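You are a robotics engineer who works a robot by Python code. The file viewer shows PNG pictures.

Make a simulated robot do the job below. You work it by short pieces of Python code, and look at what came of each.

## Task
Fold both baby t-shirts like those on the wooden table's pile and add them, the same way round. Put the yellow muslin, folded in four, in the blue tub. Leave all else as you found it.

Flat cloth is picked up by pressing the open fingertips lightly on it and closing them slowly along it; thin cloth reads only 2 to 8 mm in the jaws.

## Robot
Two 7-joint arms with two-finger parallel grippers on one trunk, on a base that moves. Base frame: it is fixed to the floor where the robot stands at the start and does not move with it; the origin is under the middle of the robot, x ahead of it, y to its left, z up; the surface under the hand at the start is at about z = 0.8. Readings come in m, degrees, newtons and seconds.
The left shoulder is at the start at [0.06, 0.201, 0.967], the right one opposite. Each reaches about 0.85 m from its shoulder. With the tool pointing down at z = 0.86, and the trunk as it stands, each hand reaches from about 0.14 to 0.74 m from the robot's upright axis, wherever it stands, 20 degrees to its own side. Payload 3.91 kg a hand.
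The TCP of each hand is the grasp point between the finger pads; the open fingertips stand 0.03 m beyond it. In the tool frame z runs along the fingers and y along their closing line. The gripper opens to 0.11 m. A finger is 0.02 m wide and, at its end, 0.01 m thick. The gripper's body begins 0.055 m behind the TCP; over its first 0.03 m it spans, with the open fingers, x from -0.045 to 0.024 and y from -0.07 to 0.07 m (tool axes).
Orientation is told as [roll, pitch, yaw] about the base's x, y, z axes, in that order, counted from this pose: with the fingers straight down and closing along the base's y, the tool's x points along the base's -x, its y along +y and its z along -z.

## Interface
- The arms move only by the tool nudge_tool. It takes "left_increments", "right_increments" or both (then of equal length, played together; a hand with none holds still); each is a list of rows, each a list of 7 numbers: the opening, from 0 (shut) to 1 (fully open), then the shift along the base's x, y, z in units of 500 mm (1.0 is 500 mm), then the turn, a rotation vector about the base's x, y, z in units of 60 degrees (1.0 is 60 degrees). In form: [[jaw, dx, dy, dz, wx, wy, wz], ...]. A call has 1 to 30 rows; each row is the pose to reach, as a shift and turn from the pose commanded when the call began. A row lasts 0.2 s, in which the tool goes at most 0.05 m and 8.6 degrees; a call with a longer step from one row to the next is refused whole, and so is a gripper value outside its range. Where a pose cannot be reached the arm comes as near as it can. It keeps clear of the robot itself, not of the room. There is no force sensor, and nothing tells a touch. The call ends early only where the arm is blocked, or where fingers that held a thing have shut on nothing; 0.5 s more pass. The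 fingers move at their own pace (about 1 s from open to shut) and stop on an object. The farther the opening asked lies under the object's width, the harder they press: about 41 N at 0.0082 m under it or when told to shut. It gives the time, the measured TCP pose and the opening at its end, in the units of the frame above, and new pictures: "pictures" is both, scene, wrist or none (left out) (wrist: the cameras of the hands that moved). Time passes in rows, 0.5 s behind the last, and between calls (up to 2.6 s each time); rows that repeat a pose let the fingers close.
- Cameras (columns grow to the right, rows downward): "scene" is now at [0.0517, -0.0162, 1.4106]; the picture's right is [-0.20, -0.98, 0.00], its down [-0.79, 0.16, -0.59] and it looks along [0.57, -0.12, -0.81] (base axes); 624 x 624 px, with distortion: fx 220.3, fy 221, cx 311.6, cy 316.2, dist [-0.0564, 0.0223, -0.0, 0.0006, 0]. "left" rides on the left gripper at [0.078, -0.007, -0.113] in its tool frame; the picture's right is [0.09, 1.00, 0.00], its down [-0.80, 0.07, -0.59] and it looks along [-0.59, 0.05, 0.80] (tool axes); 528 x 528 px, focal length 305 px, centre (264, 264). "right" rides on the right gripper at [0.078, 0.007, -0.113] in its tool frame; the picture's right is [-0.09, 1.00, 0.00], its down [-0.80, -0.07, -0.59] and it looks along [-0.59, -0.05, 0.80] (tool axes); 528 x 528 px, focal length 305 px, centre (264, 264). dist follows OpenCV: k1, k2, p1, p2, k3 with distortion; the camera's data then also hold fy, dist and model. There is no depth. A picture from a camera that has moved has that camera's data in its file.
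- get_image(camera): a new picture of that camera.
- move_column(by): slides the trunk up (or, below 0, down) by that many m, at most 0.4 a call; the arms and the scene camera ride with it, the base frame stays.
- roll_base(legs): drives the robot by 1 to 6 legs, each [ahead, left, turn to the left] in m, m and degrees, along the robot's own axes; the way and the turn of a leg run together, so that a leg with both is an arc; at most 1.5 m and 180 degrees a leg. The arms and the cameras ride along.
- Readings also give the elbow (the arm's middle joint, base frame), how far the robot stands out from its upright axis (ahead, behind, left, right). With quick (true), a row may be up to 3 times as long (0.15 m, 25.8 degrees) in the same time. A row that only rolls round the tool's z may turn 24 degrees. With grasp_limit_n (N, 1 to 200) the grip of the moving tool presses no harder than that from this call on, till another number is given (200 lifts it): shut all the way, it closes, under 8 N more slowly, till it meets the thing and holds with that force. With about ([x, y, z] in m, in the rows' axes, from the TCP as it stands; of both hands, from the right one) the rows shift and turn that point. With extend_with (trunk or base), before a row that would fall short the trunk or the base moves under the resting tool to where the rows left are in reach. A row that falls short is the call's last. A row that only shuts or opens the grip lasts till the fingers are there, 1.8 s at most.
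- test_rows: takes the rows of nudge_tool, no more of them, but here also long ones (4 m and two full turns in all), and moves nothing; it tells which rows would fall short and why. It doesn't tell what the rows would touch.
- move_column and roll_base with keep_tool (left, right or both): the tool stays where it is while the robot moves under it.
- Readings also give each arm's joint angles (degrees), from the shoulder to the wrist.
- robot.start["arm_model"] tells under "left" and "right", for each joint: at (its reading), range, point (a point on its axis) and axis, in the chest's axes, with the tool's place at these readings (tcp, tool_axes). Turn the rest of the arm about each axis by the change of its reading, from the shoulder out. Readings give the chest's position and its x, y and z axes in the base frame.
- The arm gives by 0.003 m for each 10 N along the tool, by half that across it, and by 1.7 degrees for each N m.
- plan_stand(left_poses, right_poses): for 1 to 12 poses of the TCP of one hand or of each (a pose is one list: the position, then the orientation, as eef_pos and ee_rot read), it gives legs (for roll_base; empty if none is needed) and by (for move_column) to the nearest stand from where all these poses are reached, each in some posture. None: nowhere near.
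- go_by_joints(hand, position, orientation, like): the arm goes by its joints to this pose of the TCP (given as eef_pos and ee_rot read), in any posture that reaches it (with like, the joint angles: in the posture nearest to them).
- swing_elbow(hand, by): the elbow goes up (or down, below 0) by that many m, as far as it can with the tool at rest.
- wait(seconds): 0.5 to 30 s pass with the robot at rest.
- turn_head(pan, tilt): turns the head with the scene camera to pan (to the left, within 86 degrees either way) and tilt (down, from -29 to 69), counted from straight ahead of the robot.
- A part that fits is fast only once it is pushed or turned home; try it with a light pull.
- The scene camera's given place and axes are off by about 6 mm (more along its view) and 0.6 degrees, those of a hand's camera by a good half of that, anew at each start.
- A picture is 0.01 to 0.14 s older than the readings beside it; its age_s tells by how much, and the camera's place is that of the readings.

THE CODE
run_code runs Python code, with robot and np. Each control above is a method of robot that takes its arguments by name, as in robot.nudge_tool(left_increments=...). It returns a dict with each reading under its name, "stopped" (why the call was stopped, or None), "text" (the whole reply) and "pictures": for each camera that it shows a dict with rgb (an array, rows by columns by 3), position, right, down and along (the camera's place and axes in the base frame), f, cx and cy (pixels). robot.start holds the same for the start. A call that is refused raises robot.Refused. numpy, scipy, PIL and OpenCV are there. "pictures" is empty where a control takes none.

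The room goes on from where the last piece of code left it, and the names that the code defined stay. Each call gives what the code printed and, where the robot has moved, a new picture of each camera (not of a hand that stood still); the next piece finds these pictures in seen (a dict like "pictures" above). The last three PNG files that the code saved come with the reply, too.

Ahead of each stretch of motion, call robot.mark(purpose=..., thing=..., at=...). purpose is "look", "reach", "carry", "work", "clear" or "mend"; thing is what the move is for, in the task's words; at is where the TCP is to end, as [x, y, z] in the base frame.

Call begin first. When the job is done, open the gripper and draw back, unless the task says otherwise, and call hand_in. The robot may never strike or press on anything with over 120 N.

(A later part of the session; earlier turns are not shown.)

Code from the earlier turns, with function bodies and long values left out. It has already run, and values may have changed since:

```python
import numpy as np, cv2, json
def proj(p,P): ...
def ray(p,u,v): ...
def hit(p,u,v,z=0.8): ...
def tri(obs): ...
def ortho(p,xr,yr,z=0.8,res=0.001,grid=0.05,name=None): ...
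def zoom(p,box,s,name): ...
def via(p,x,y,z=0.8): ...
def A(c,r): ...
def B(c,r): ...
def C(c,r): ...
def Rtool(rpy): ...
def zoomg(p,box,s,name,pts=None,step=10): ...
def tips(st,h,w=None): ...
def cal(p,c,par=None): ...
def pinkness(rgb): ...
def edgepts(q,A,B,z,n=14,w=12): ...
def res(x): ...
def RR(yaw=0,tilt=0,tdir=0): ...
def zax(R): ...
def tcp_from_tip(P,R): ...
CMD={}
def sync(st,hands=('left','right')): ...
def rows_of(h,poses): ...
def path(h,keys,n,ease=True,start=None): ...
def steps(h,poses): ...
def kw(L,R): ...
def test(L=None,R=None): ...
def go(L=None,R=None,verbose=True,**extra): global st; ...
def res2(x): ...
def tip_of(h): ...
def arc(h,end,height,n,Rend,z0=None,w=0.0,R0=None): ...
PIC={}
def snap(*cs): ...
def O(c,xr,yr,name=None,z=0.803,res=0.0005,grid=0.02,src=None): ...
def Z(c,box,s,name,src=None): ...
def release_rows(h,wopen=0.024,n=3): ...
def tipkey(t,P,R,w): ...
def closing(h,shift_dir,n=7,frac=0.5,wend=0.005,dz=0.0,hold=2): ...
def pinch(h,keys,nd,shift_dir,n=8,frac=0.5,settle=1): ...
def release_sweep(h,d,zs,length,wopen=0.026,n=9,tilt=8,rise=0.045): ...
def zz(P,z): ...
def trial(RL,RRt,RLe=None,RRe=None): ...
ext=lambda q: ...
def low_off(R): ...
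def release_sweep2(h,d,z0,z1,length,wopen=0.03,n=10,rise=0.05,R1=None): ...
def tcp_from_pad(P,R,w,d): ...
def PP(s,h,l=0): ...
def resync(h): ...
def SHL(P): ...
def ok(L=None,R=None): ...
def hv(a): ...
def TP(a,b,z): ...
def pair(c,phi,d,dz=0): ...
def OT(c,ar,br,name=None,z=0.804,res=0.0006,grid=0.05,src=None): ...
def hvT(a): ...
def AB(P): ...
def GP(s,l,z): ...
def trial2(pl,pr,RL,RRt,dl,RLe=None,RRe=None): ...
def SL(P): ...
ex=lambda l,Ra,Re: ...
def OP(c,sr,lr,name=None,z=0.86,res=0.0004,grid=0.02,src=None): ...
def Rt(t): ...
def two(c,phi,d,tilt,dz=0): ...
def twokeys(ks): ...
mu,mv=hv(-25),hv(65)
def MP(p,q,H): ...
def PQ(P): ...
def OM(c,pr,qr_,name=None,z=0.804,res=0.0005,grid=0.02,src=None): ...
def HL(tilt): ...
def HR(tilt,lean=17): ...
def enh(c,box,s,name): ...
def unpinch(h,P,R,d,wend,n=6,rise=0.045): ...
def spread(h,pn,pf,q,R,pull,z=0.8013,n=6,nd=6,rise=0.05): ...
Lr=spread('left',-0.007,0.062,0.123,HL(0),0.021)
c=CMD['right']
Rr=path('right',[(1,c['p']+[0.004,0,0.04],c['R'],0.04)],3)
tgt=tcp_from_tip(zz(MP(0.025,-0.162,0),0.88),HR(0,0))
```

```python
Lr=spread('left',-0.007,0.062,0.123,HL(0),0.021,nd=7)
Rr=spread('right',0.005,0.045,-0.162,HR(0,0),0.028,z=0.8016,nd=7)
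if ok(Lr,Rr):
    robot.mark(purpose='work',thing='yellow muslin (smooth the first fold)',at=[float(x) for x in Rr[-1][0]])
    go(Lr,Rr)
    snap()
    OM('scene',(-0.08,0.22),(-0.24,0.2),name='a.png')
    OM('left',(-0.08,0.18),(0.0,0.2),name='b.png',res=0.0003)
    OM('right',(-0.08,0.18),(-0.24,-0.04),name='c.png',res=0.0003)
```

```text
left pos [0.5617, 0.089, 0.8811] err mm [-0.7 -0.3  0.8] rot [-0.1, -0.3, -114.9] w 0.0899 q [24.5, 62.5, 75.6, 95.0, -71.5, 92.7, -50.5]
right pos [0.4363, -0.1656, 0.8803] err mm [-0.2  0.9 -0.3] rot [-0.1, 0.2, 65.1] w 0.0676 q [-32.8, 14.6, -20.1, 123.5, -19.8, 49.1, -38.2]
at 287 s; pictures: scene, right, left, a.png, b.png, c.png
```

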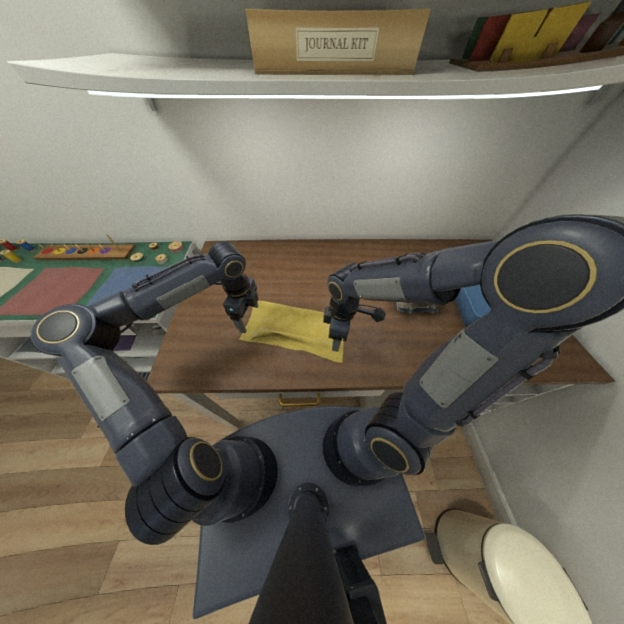

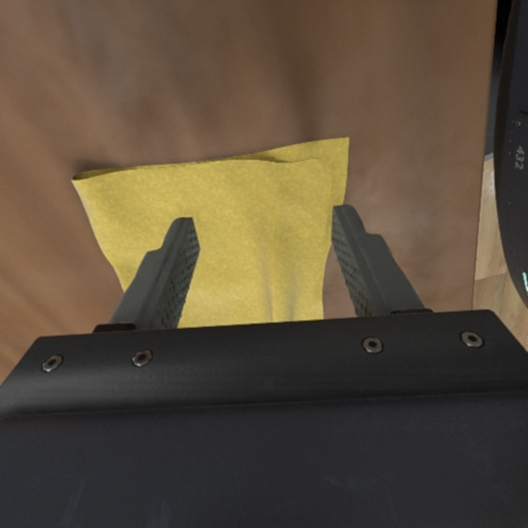

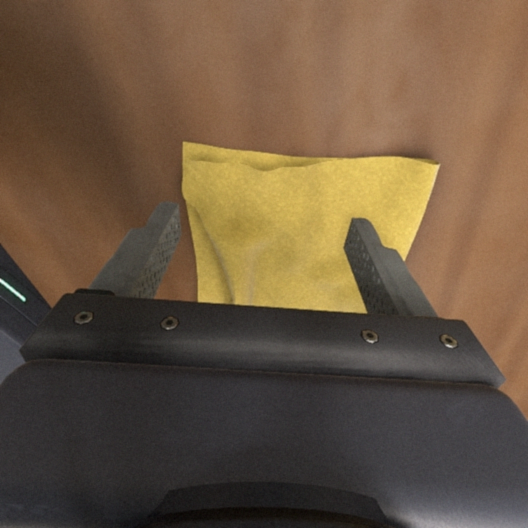

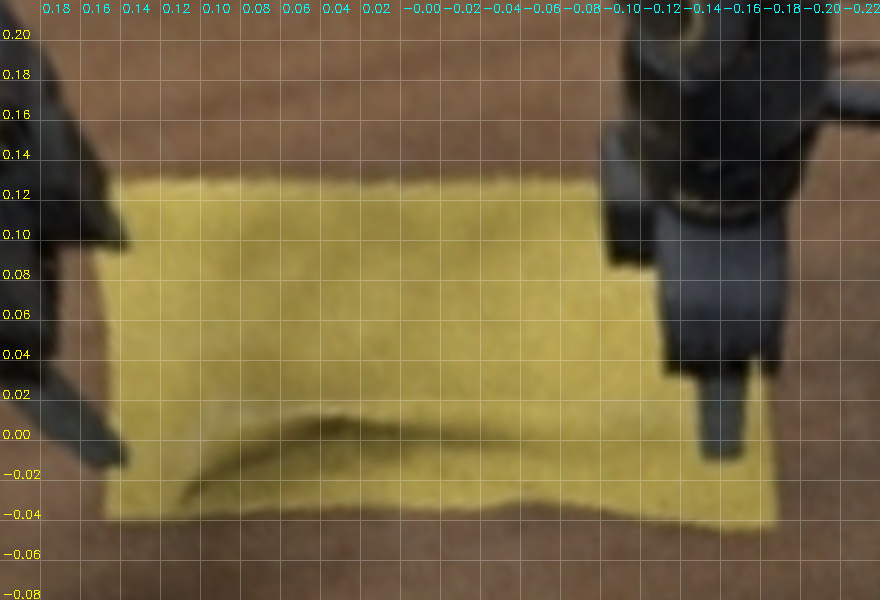

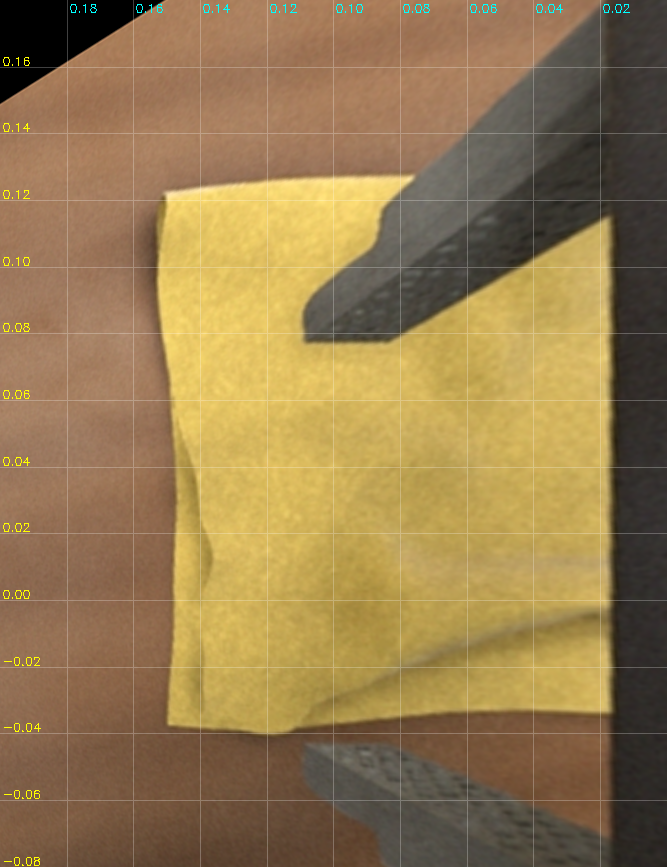

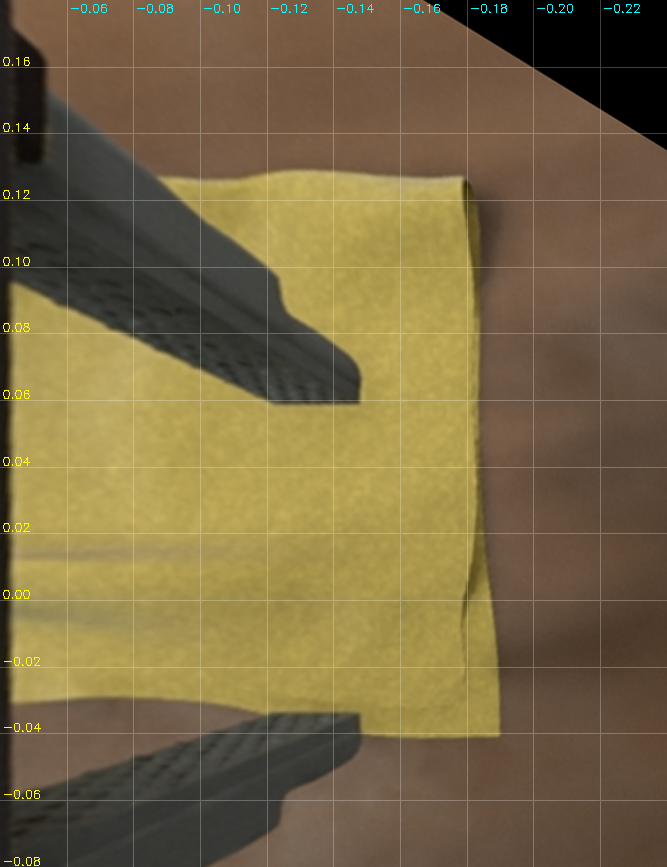

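```python
def NL(lean,tilt=0): return RR(0,tilt,65)*RR(-25,lean,-25)      # near hand (left): wrist towards me
def FR(lean,tilt=0): return RR(0,tilt,65)*RR(155,lean,155)      # far hand (right): wrist away
w=0.034
def plan2(leanL,leanR,tilt,pn=-0.017,pf=0.102):
    tL=zz(MP(pn+0.003,0.138-w/2,0),0.8009+low_off(NL(leanL))); tR=zz(MP(pf-0.003,0.146-w/2,0),0.8020+low_off(FR(leanR)))
    LA=path('left',[tipkey(0.55,MP(-0.03,0.14,0.05),RR(-60,leanL/2,-25),0.05),tipkey(1,tL+[0,0,0.025],NL(leanL),w)],16)
    RA=path('right',[tipkey(0.5,MP(0.11,-0.04,0.075),RR(112,leanR/2,155),0.045),tipkey(1,tR+[0,0,0.025],FR(leanR),w)],16)
    eL=MP(pn+0.003,-0.137,0.012); eR=MP(pf-0.003,-0.138,0.012)
    mL=(tL+eL)/2+[0,0,0.1]; mR=(tR+eR)/2+[0,0,0.1]
    LB=[(tcp_from_tip(P,R),R,0.0) for P,R in((tL,NL(leanL)),(mL,NL(leanL,tilt/2)),(eL,NL(leanL,tilt)))]
    RB=[(tcp_from_tip(P,R),R,0.0) for P,R in((tR,FR(leanR)),(mR,FR(leanR,tilt/2)),(eR,FR(leanR,tilt)))]
    return tL,tR,LA,RA,LB,RB
for ll,lr,tl in((0,0,0),(4,4,0),(4,4,20),(8,4,20),(8,8,20),(12,12,20)):
    tL,tR,LA,RA,LB,RB=plan2(ll,lr,tl)
    print(ll,lr,tl,robot.test_rows(**kw(LA+LB,RA+RB))['text'][:420])
```

```text
0 0 0 every row is in reach
4 4 0 every row is in reach
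4 4 20 every row is in reach
8 4 20 every row is in reach
8 8 20 every row is in reach
12 12 20 every row is in reach
at 287 s; pictures: scene
```

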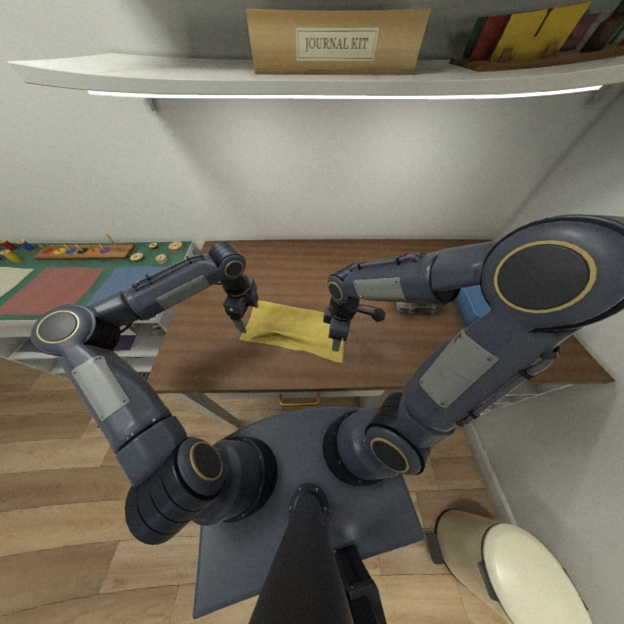

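```python
tL,tR,LA,RA,LB,RB=plan2(0,0,0,pn=0.02,pf=0.08)
print(robot.test_rows(**kw(LA+LB,RA+RB))['text'][:300])
tL,tR,LA,RA,LB,RB=plan2(3,3,15)
def seg_dist(a,b,c,d,n=25):
    A=np.linspace(a,b,n)[:,None]; B=np.linspace(c,d,n)[None]; return np.linalg.norm(A-B,axis=2).min()
print([round(seg_dist(l[0],l[0]-0.24*zax(l[1]),r[0],r[0]-0.24*zax(r[1])),3) for l,r in zip(LA,RA)])
test(LA,RA)
```

```text
left hand would fall short: row 15, 16 (row 15: the arm would meet the other arm; short by 0.009 m and 3.0 degrees; no clear posture reaches the last pose from here; it does with the base -0.1 m ahead and 0.0 to the left; it does with the tool turned by [-27.0, 13.0, 0.0] degrees about the base axes
[np.float64(0.28), np.float64(0.274), np.float64(0.267), np.float64(0.261), np.float64(0.254), np.float64(0.246), np.float64(0.238), np.float64(0.229), np.float64(0.217), np.float64(0.202), np.float64(0.185), np.float64(0.168), np.float64(0.151), np.float64(0.136), np.float64(0.125), np.float64(0.116)]
left max step (0.0079, np.float64(7.65))
right max step (0.0249, np.float64(7.2))
every row is in reach
at 287 s; pictures: scene
```

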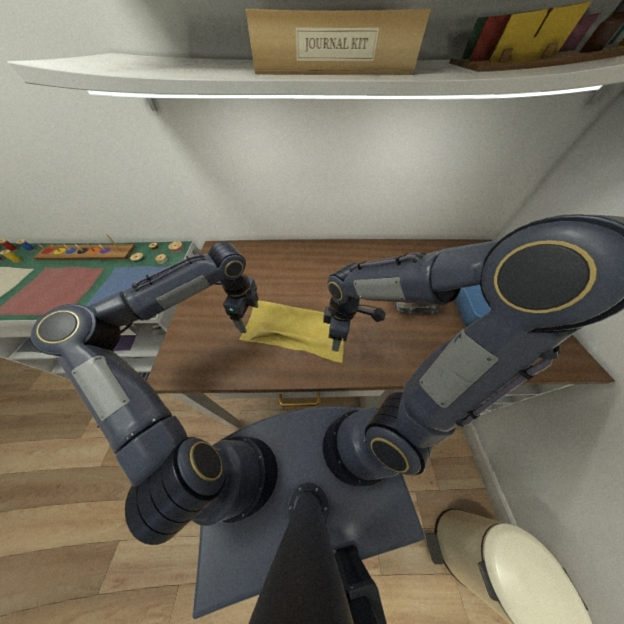

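```python
if ok(LA,RA):
    robot.mark(purpose='reach',thing='yellow muslin (left edge)',at=[float(x) for x in tcp_from_tip(tR,FR(3))])
    go(LA,RA)
    snap()
    OM('left',(-0.08,0.1),(0.02,0.2),name='b.png',res=0.00025)
    OM('right',(0.0,0.18),(0.02,0.2),name='c.png',res=0.00025)
    print(PQ(tL),PQ(tR))
```

```text
left pos [0.5311, 0.1014, 0.8555] err mm [-1.   0.2  0.1] rot [0.0, -3.0, -24.9] w 0.0357 q [26.8, 52.7, 66.3, 106.3, -67.3, 77.3, 41.2]
right pos [0.6407, 0.0598, 0.8564] err mm [ 0.1  0.4 -0.1] rot [0.0, -3.2, 155.2] w 0.0357 q [-26.6, 61.9, 4.9, 58.7, -20.1, 72.6, -117.2]
[-0.014   0.121  -0.0006] [0.099  0.129  0.0005]
at 291 s; pictures: scene, right, left, b.png, c.png
```

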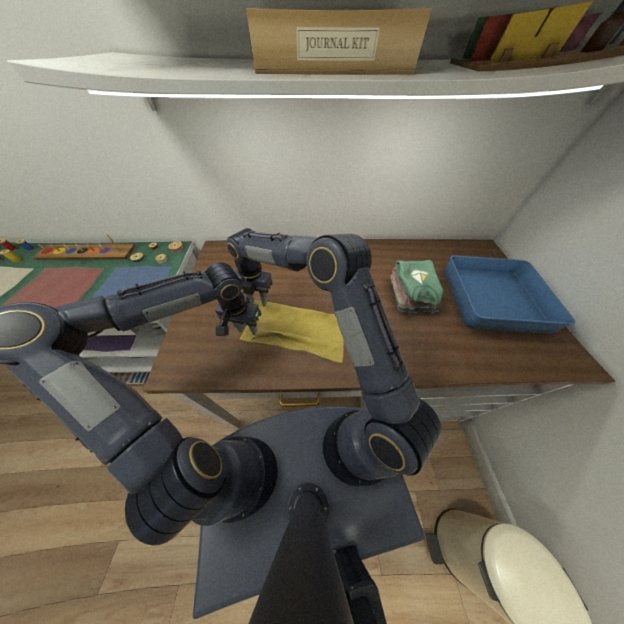

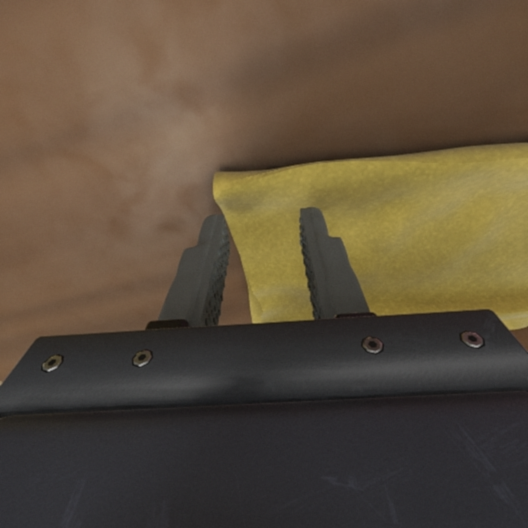

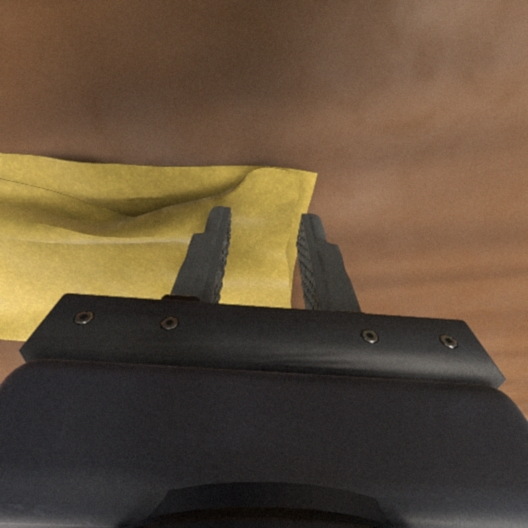

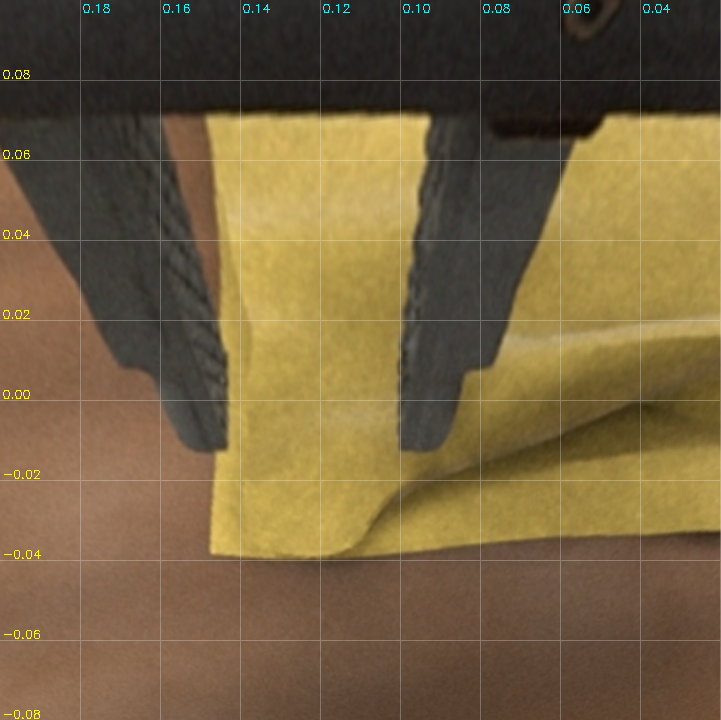

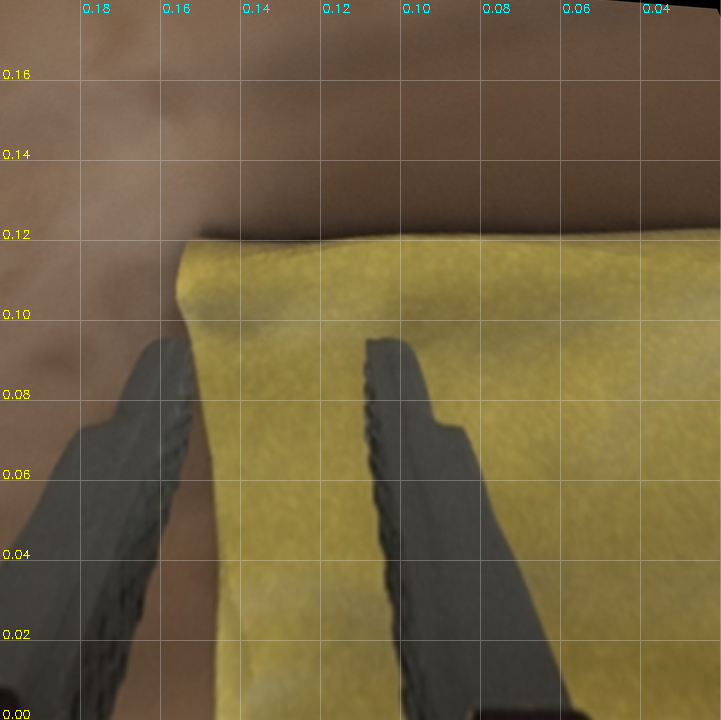

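```python
w=0.035
tL=zz(MP(-0.015,0.1345-w/2,0),0.8016+low_off(NL(3))); tR=zz(MP(0.100,0.147-w/2,0),0.8019+low_off(FR(3)))
Lr=pinch('left',[tipkey(1,tL,NL(3),w)],4,-mv,n=8,frac=0.25)
Rr=pinch('right',[tipkey(1,tR,FR(3),w)],4,-mv,n=8,frac=0.25)
if ok(Lr,Rr):
    robot.mark(purpose='reach',thing='yellow muslin (left edge)',at=[float(x) for x in Rr[-1][0]])
    go(Lr,Rr)
    snap()
    Z('right',(140,100,400,330),4,'a.png'); Z('left',(140,100,400,330),4,'b.png')
    print(PQ(tip_of('left')),PQ(tip_of('right')))
```

```text
left pos [0.5252, 0.0914, 0.8326] err mm [-1.1  0.2  1.5] rot [-0.2, -3.0, -25.0] w 0.0019 q [25.6, 55.3, 64.1, 107.9, -70.2, 75.1, 44.2]
right pos [0.6385, 0.0525, 0.8326] err mm [-0.1 -0.2  1.2] rot [-0.1, -3.3, 155.0] w 0.0055 q [-25.3, 62.5, 4.7, 61.6, -20.6, 69.0, -117.1]
[-0.015   0.1095  0.0001] [0.1    0.122  0.0004]
at 300 s; pictures: scene, right, left, a.png, b.png
```

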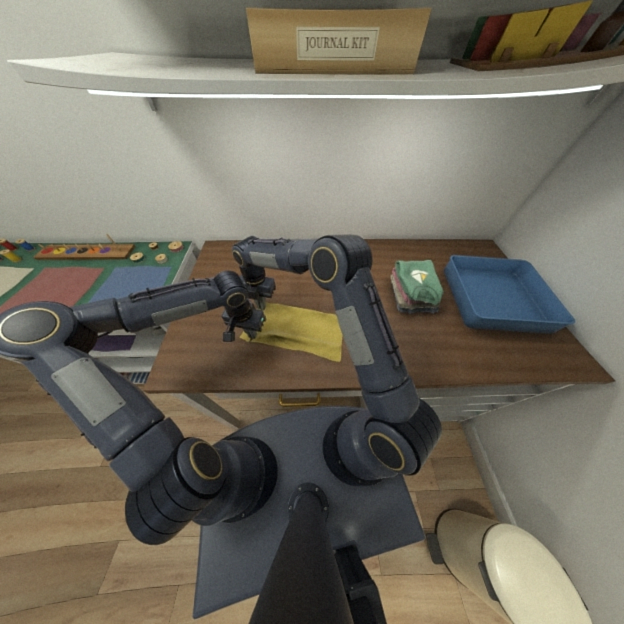

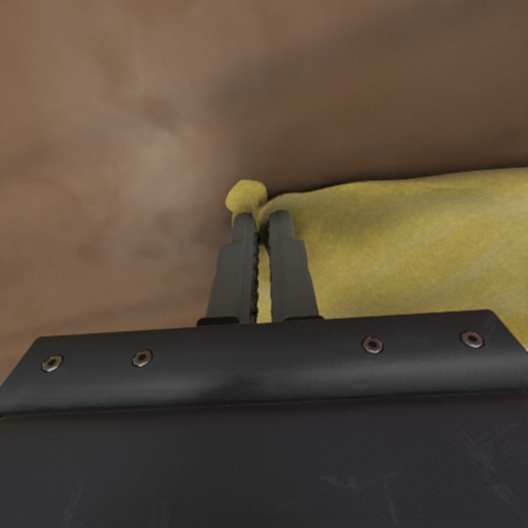

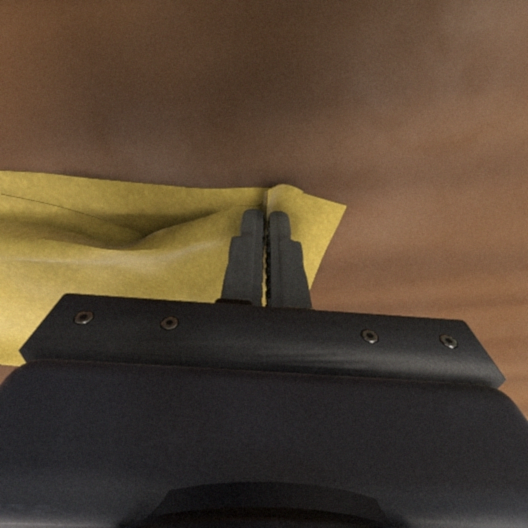

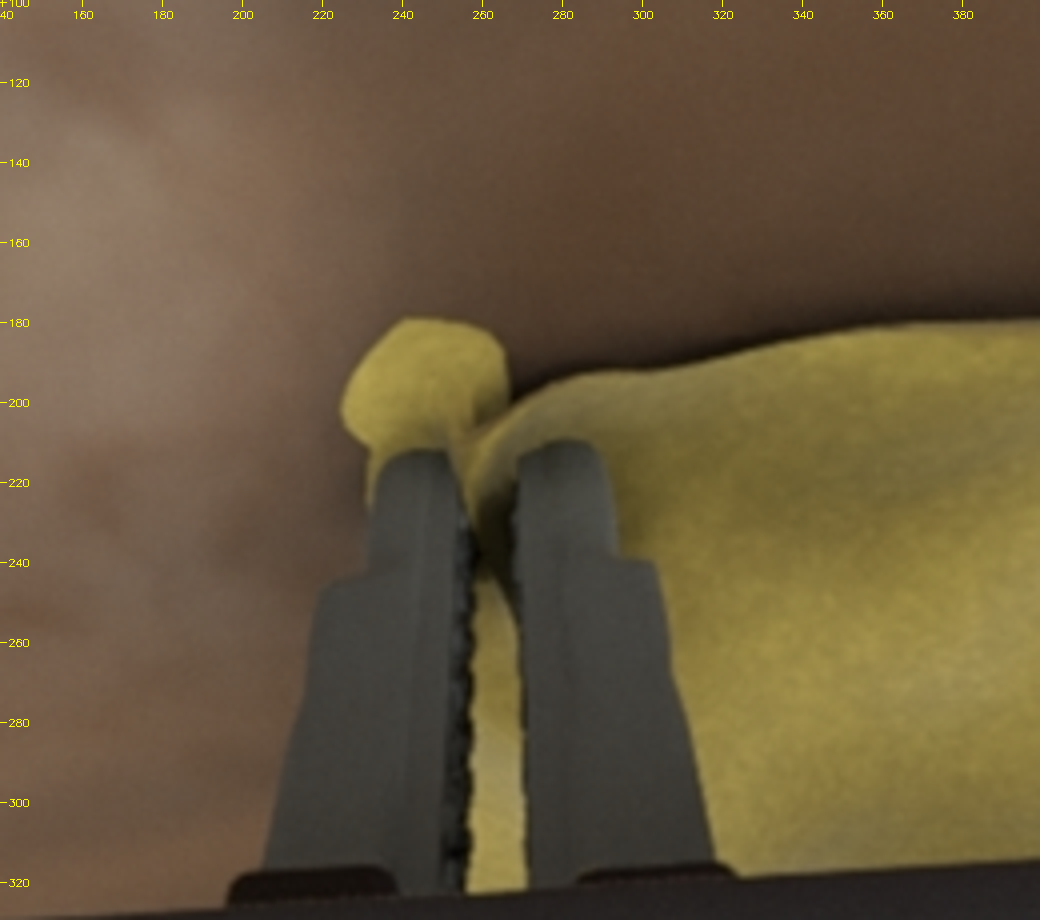

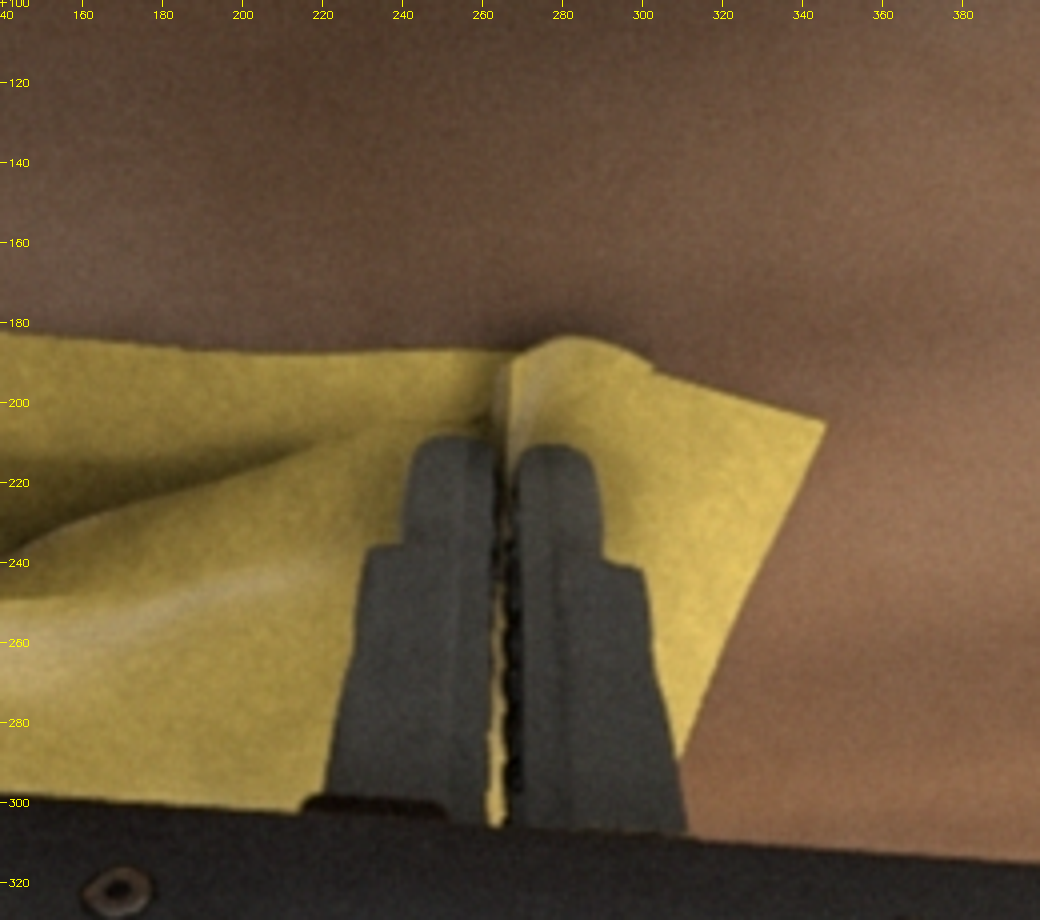

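```python
Lc=cal(PIC['left'],'left')
print([PQ(hit(Lc,u_,v_,0.803)).tolist() for u_,v_ in((346,205),(330,240),(311,285),(303,192),(200,187))])
OM('left',(-0.07,0.05),(0.06,0.18),name='b.png',res=0.00015,z=0.803)
```

```text
[[-0.0328, 0.1494, 0.001], [-0.0107, 0.1462, 0.001], [0.0242, 0.142, 0.001], [-0.0379, 0.1264, 0.001], [-0.0358, 0.0753, 0.001]]
at 300 s; pictures: b.png
```

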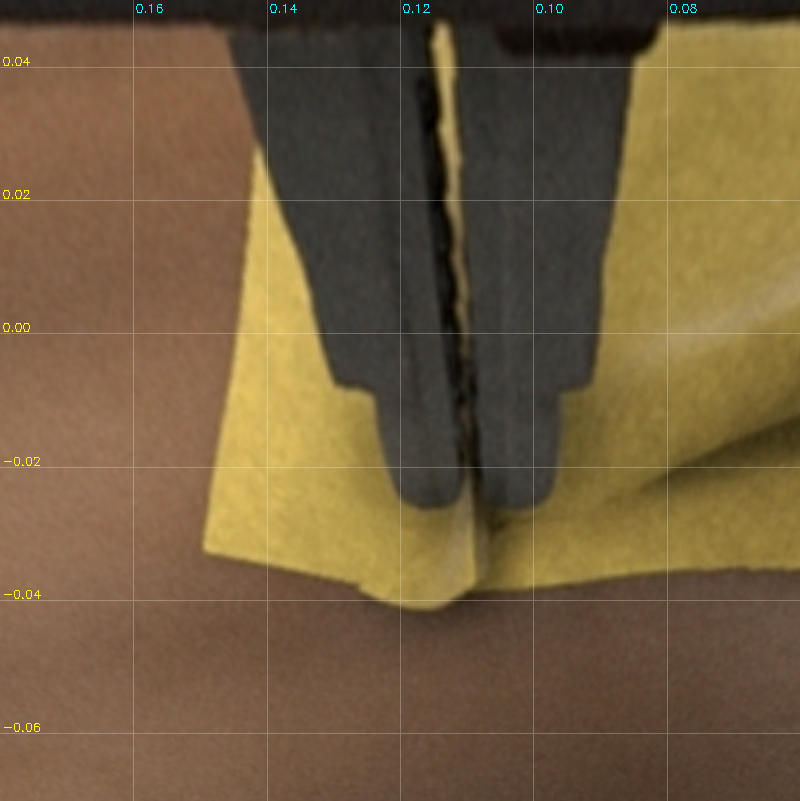

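```python
w=0.035; Rn=NL(3,-1.5)
tL=zz(MP(-0.015,0.139-w/2,0),0.8011+low_off(Rn))
t0=tip_of('left')
keys=[tipkey(0.2,t0+[0,0,0.006]+mv*0.002,NL(3),0.012),tipkey(0.45,t0+[0,0,0.012]+mv*0.008,Rn,0.026),tipkey(0.7,tL+[0,0,0.009],Rn,w),tipkey(1,tL,Rn,w)]
Lr=pinch('left',keys,8,-mv,n=8,frac=0.35)
if ok(Lr,None):
    robot.mark(purpose='mend',thing='yellow muslin (both layers of the near left corner)',at=[float(x) for x in Lr[-1][0]])
    go(Lr,None)
    snap()
    Z('left',(140,100,400,330),4,'b.png')
    print(PQ(tip_of('left')),PQ(tip_of('right')))
```

```text
left pos [0.5265, 0.0932, 0.8326] err mm [-0.8 -0.1  2. ] rot [-1.4, -3.0, -25.0] w 0.0021 q [26.8, 55.6, 64.8, 107.6, -69.7, 74.9, 43.1]
[-0.015   0.111  -0.0004] [0.1    0.122  0.0004]
at 304 s; pictures: scene, b.png
```

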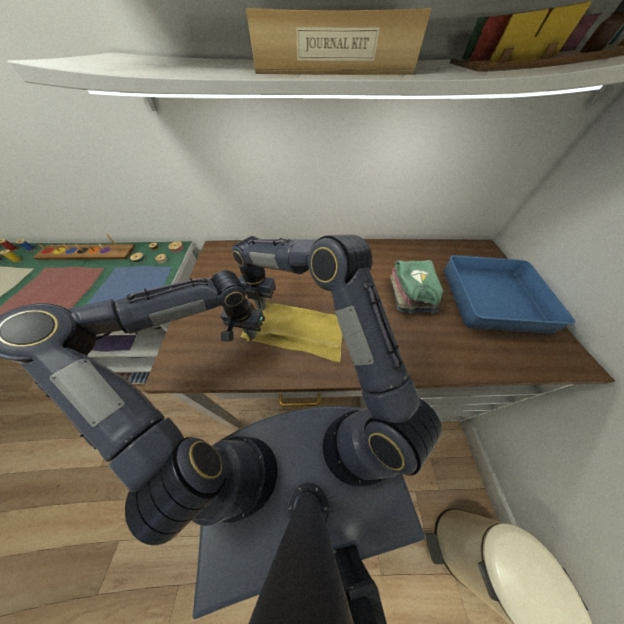

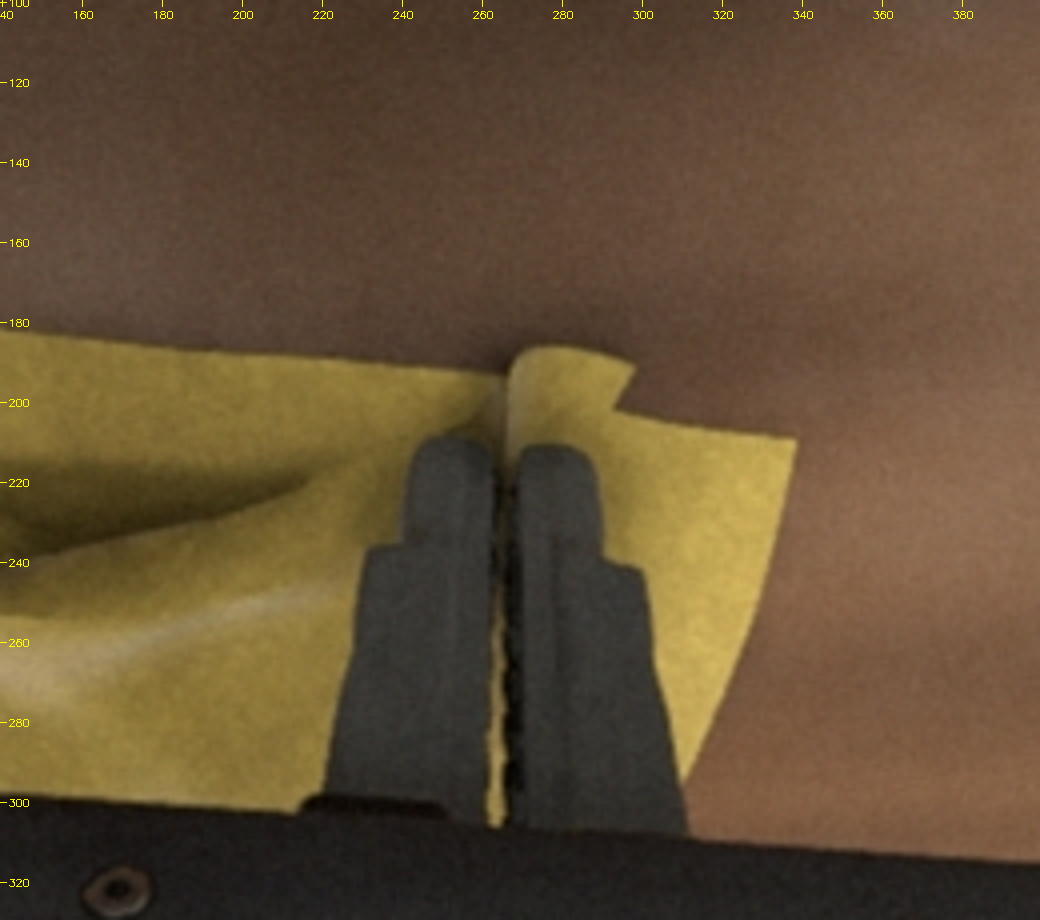

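```python
Lc=cal(PIC['left'],'left')
print([PQ(hit(Lc,u_,v_,0.803)).tolist() for u_,v_ in((338,209),(331,245),(311,292))])
w=0.046; Rn=NL(3,-2.2)
tL=zz(MP(-0.012,0.149-w/2,0),0.8002+low_off(Rn))
t0=tip_of('left')
keys=[tipkey(0.2,t0+[0,0,0.006]+mv*0.002,Rn,0.012),tipkey(0.45,t0+[0,0,0.012]+mv*0.01,Rn,0.032),tipkey(0.7,tL+[0,0,0.009],Rn,w),tipkey(1,tL,Rn,w)]
Lr=pinch('left',keys,8,-mv,n=11,frac=0.45,settle=2)
if ok(Lr,None):
    robot.mark(purpose='mend',thing='yellow muslin (both layers of the near left corner)',at=[float(x) for x in Lr[-1][0]])
    go(Lr,None)
    snap()
    Z('left',(140,100,400,330),4,'b.png')
    print(PQ(tip_of('left')),PQ(tip_of('right')))
```

```text
[[-0.03, 0.1473, 0.001], [-0.0074, 0.1488, 0.001], [0.0301, 0.1444, 0.001]]
left pos [0.5284, 0.0898, 0.8324] err mm [-0.3  0.6  2.7] rot [-2.3, -3.1, -24.8] w 0.0029 q [26.7, 56.1, 64.9, 107.0, -69.5, 74.6, 43.0]
[-0.012   0.1075 -0.0013] [0.1    0.122  0.0004]
at 309 s; pictures: scene, left, b.png
```

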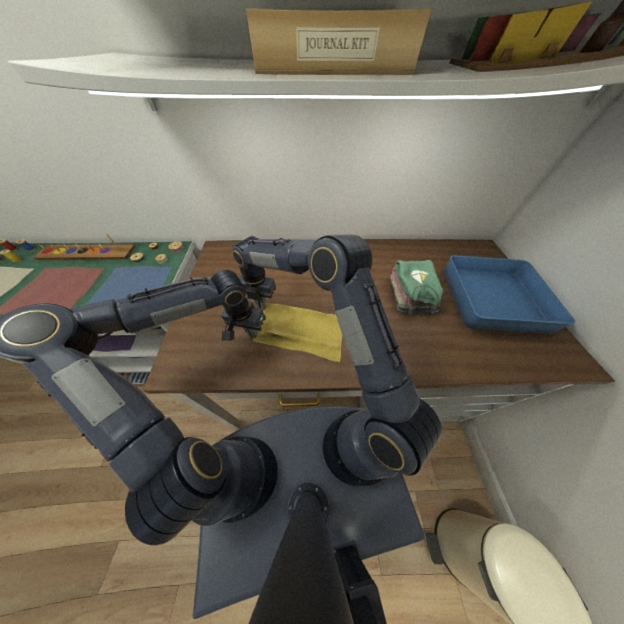

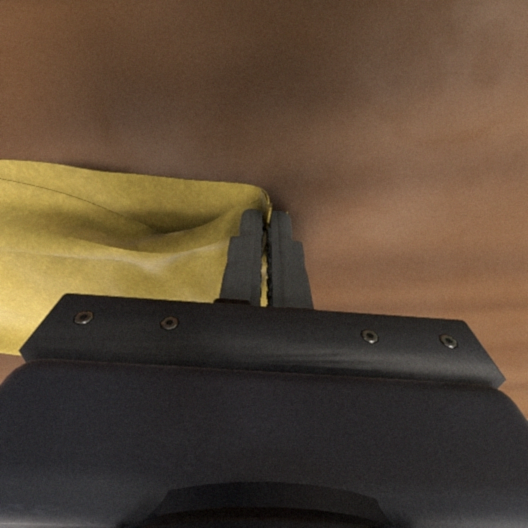

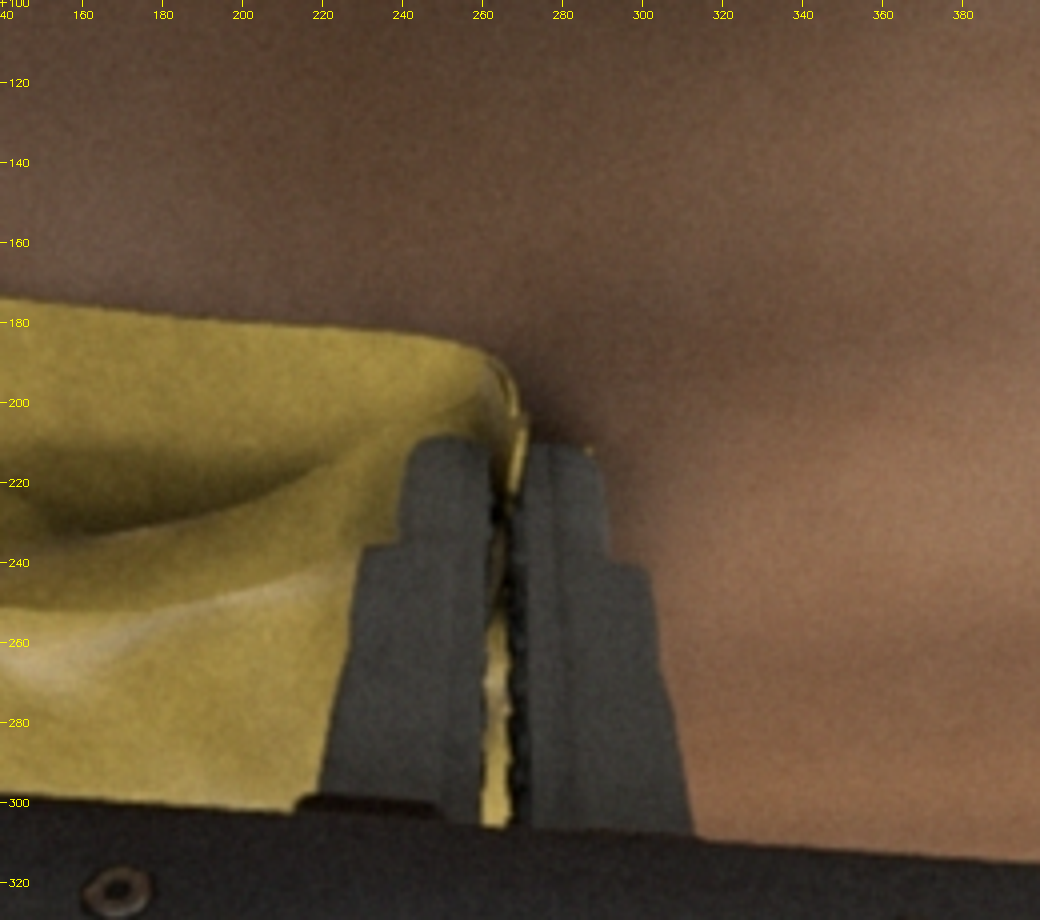

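```python
OM('scene',(-0.08,0.22),(-0.24,0.2),name='a.png')
S=cal(PIC['scene'],'scene'); Z('scene',(300,290,380,380),10,'b.png')
```

```text
at 309 s; pictures: a.png, b.png
```

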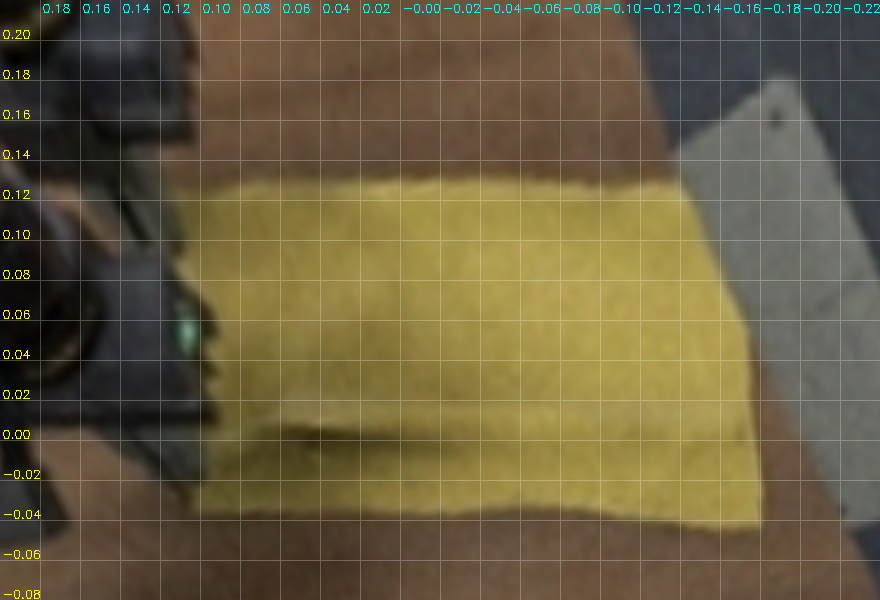

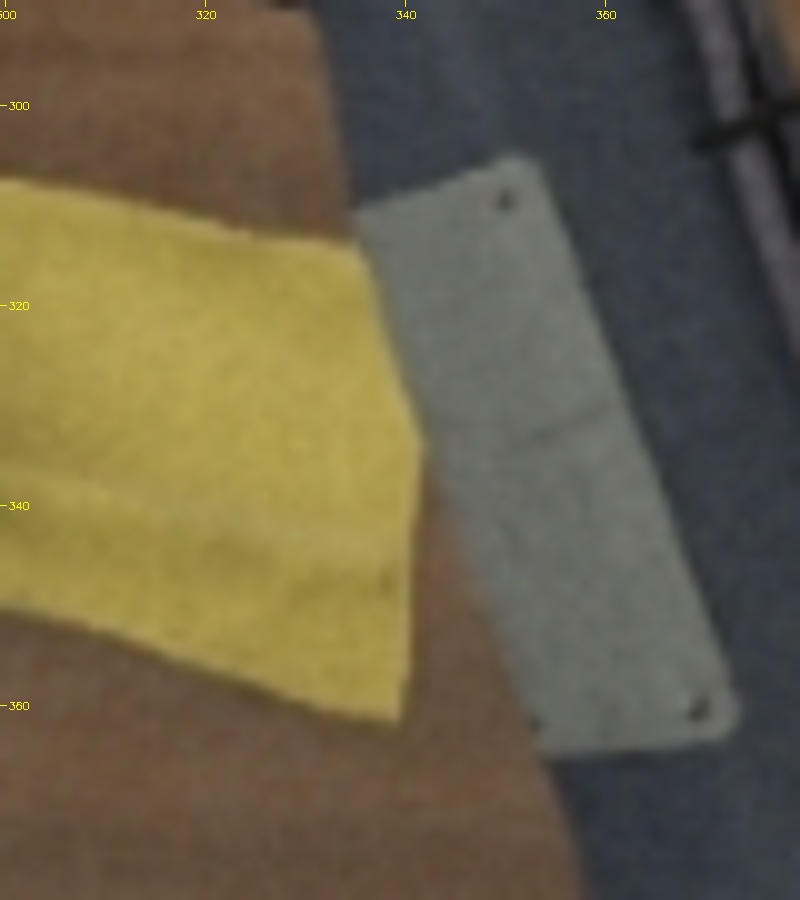

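```python
eL=MP(-0.016,-0.139,0.014); eR=MP(0.100,-0.131,0.014)
Lr=arc('left',eL,0.1,18,NL(3,20),z0=0.804); Rr=arc('right',eR,0.102,18,FR(3,20),z0=0.804)
if ok(Lr,Rr):
    robot.mark(purpose='work',thing='yellow muslin (second fold)',at=[float(x) for x in Rr[-1][0]])
    go(Lr,Rr)
    snap()
    OM('left',(-0.08,0.1),(-0.22,0.02),name='b.png',res=0.0003,z=0.807)
    OM('right',(0.0,0.18),(-0.22,0.02),name='c.png',res=0.0003,z=0.807)
    Z('scene',(250,270,400,390),7,'a.png')
```

```text
left pos [0.4151, -0.1437, 0.8439] err mm [-1.1 -1.1  0.7] rot [19.9, -3.2, -26.2] w 0.0029 q [-28.7, 71.3, 51.9, 89.1, -69.3, 92.8, 76.9]
right pos [0.5271, -0.187, 0.8439] err mm [-0.4 -1.4  0.7] rot [-20.1, -2.9, 156.2] w 0.0021 q [12.2, 24.5, 10.0, 111.9, -7.0, 38.5, -154.7]
at 313 s; pictures: scene, right, left, b.png, c.png, a.png
```

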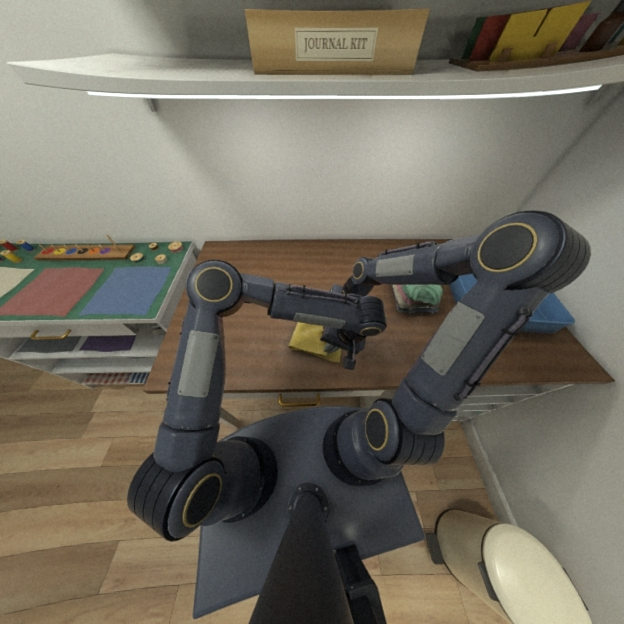

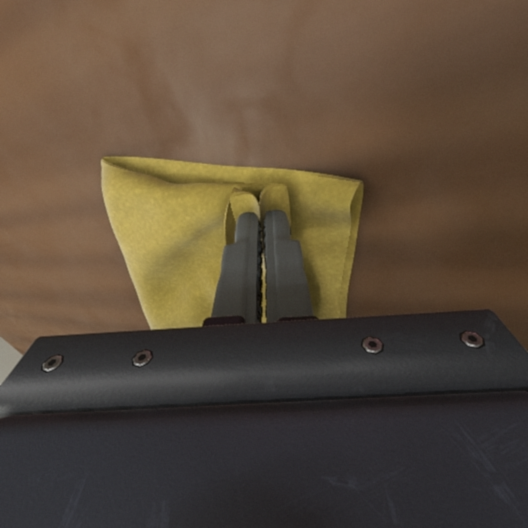

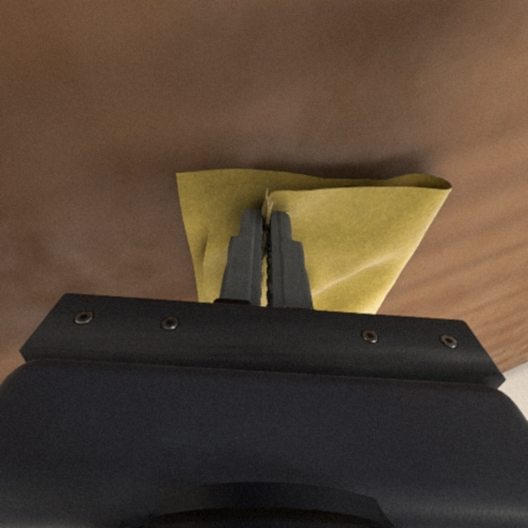

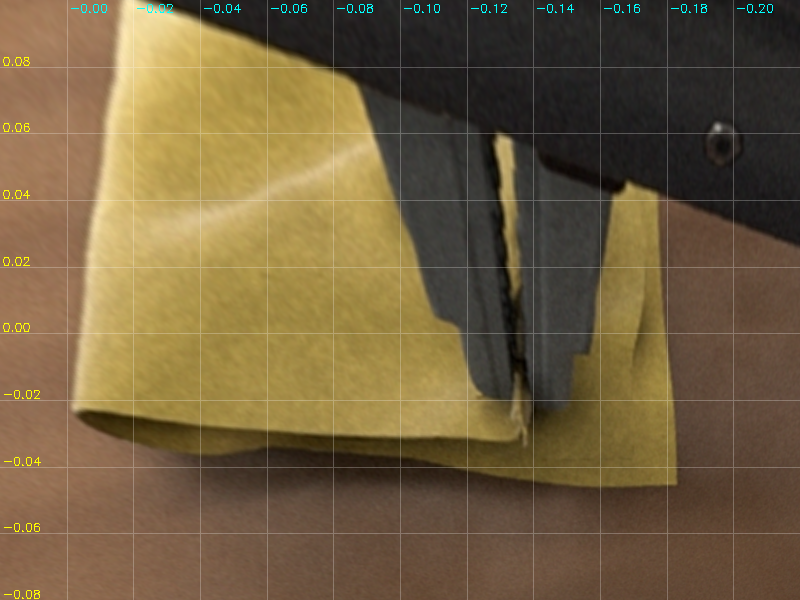

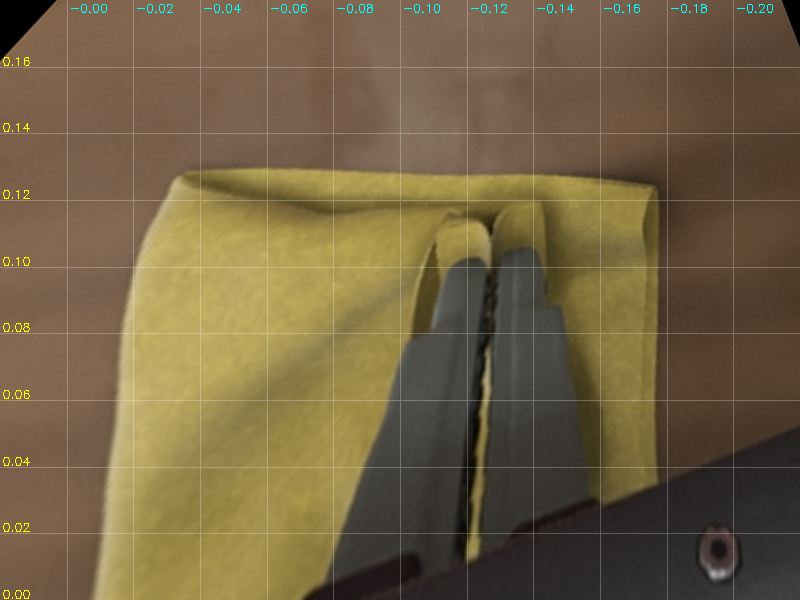

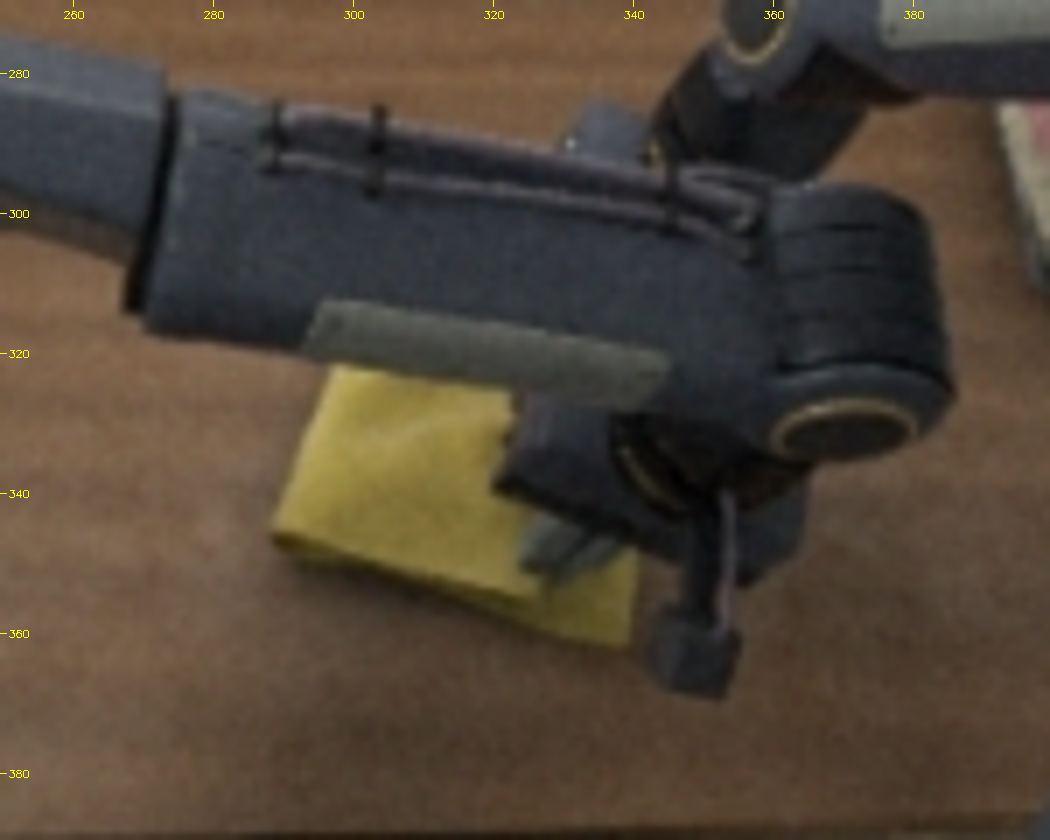

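```python
def rel(h,F,p,q0,L,H=0.0085,wo=0.036,rise=0.055):
    def k(t,q,Hh,tilt,w_):
        R=F(3,tilt); return (t,tcp_from_pad(MP(p,q,Hh),R,w_,-mv),R,w_)
    keys=[k(0.12,q0,0.013,17,0.0),k(0.25,q0,0.012,10,0.018),k(0.38,q0,0.011,3,wo),k(0.48,q0-0.008,H,0,wo),k(0.78,q0-L,H,0,wo),k(1,q0-L-0.006,rise,0,wo)]
    return path(h,keys,20,ease=False)
Lr=rel('left',NL,-0.018,-0.143,0.036); Rr=rel('right',FR,0.099,-0.122,0.040)
if ok(Lr,Rr):
    robot.mark(purpose='clear',thing='yellow muslin (second fold)',at=[float(x) for x in Rr[-1][0]])
    go(Lr,Rr)
    snap()
    OM('left',(-0.08,0.14),(-0.24,0.02),name='b.png',res=0.0003,z=0.807)
    OM('right',(-0.04,0.18),(-0.24,0.02),name='c.png',res=0.0003,z=0.807)
    Z('scene',(250,270,400,390),7,'a.png')
```

```text
left pos [0.3907, -0.1915, 0.8865] err mm [-0.8 -0.8  0.5] rot [0.2, -3.1, -25.1] w 0.0357 q [-24.8, 69.0, 61.5, 88.5, -64.7, 83.3, 76.5]
right pos [0.5076, -0.2264, 0.8854] err mm [ 0.1 -0.3 -0.6] rot [-0.2, -3.1, 154.9] w 0.0359 q [-3.2, 20.2, -0.8, 107.3, -21.6, 58.0, -139.7]
at 318 s; pictures: scene, right, left, b.png, c.png, a.png
```

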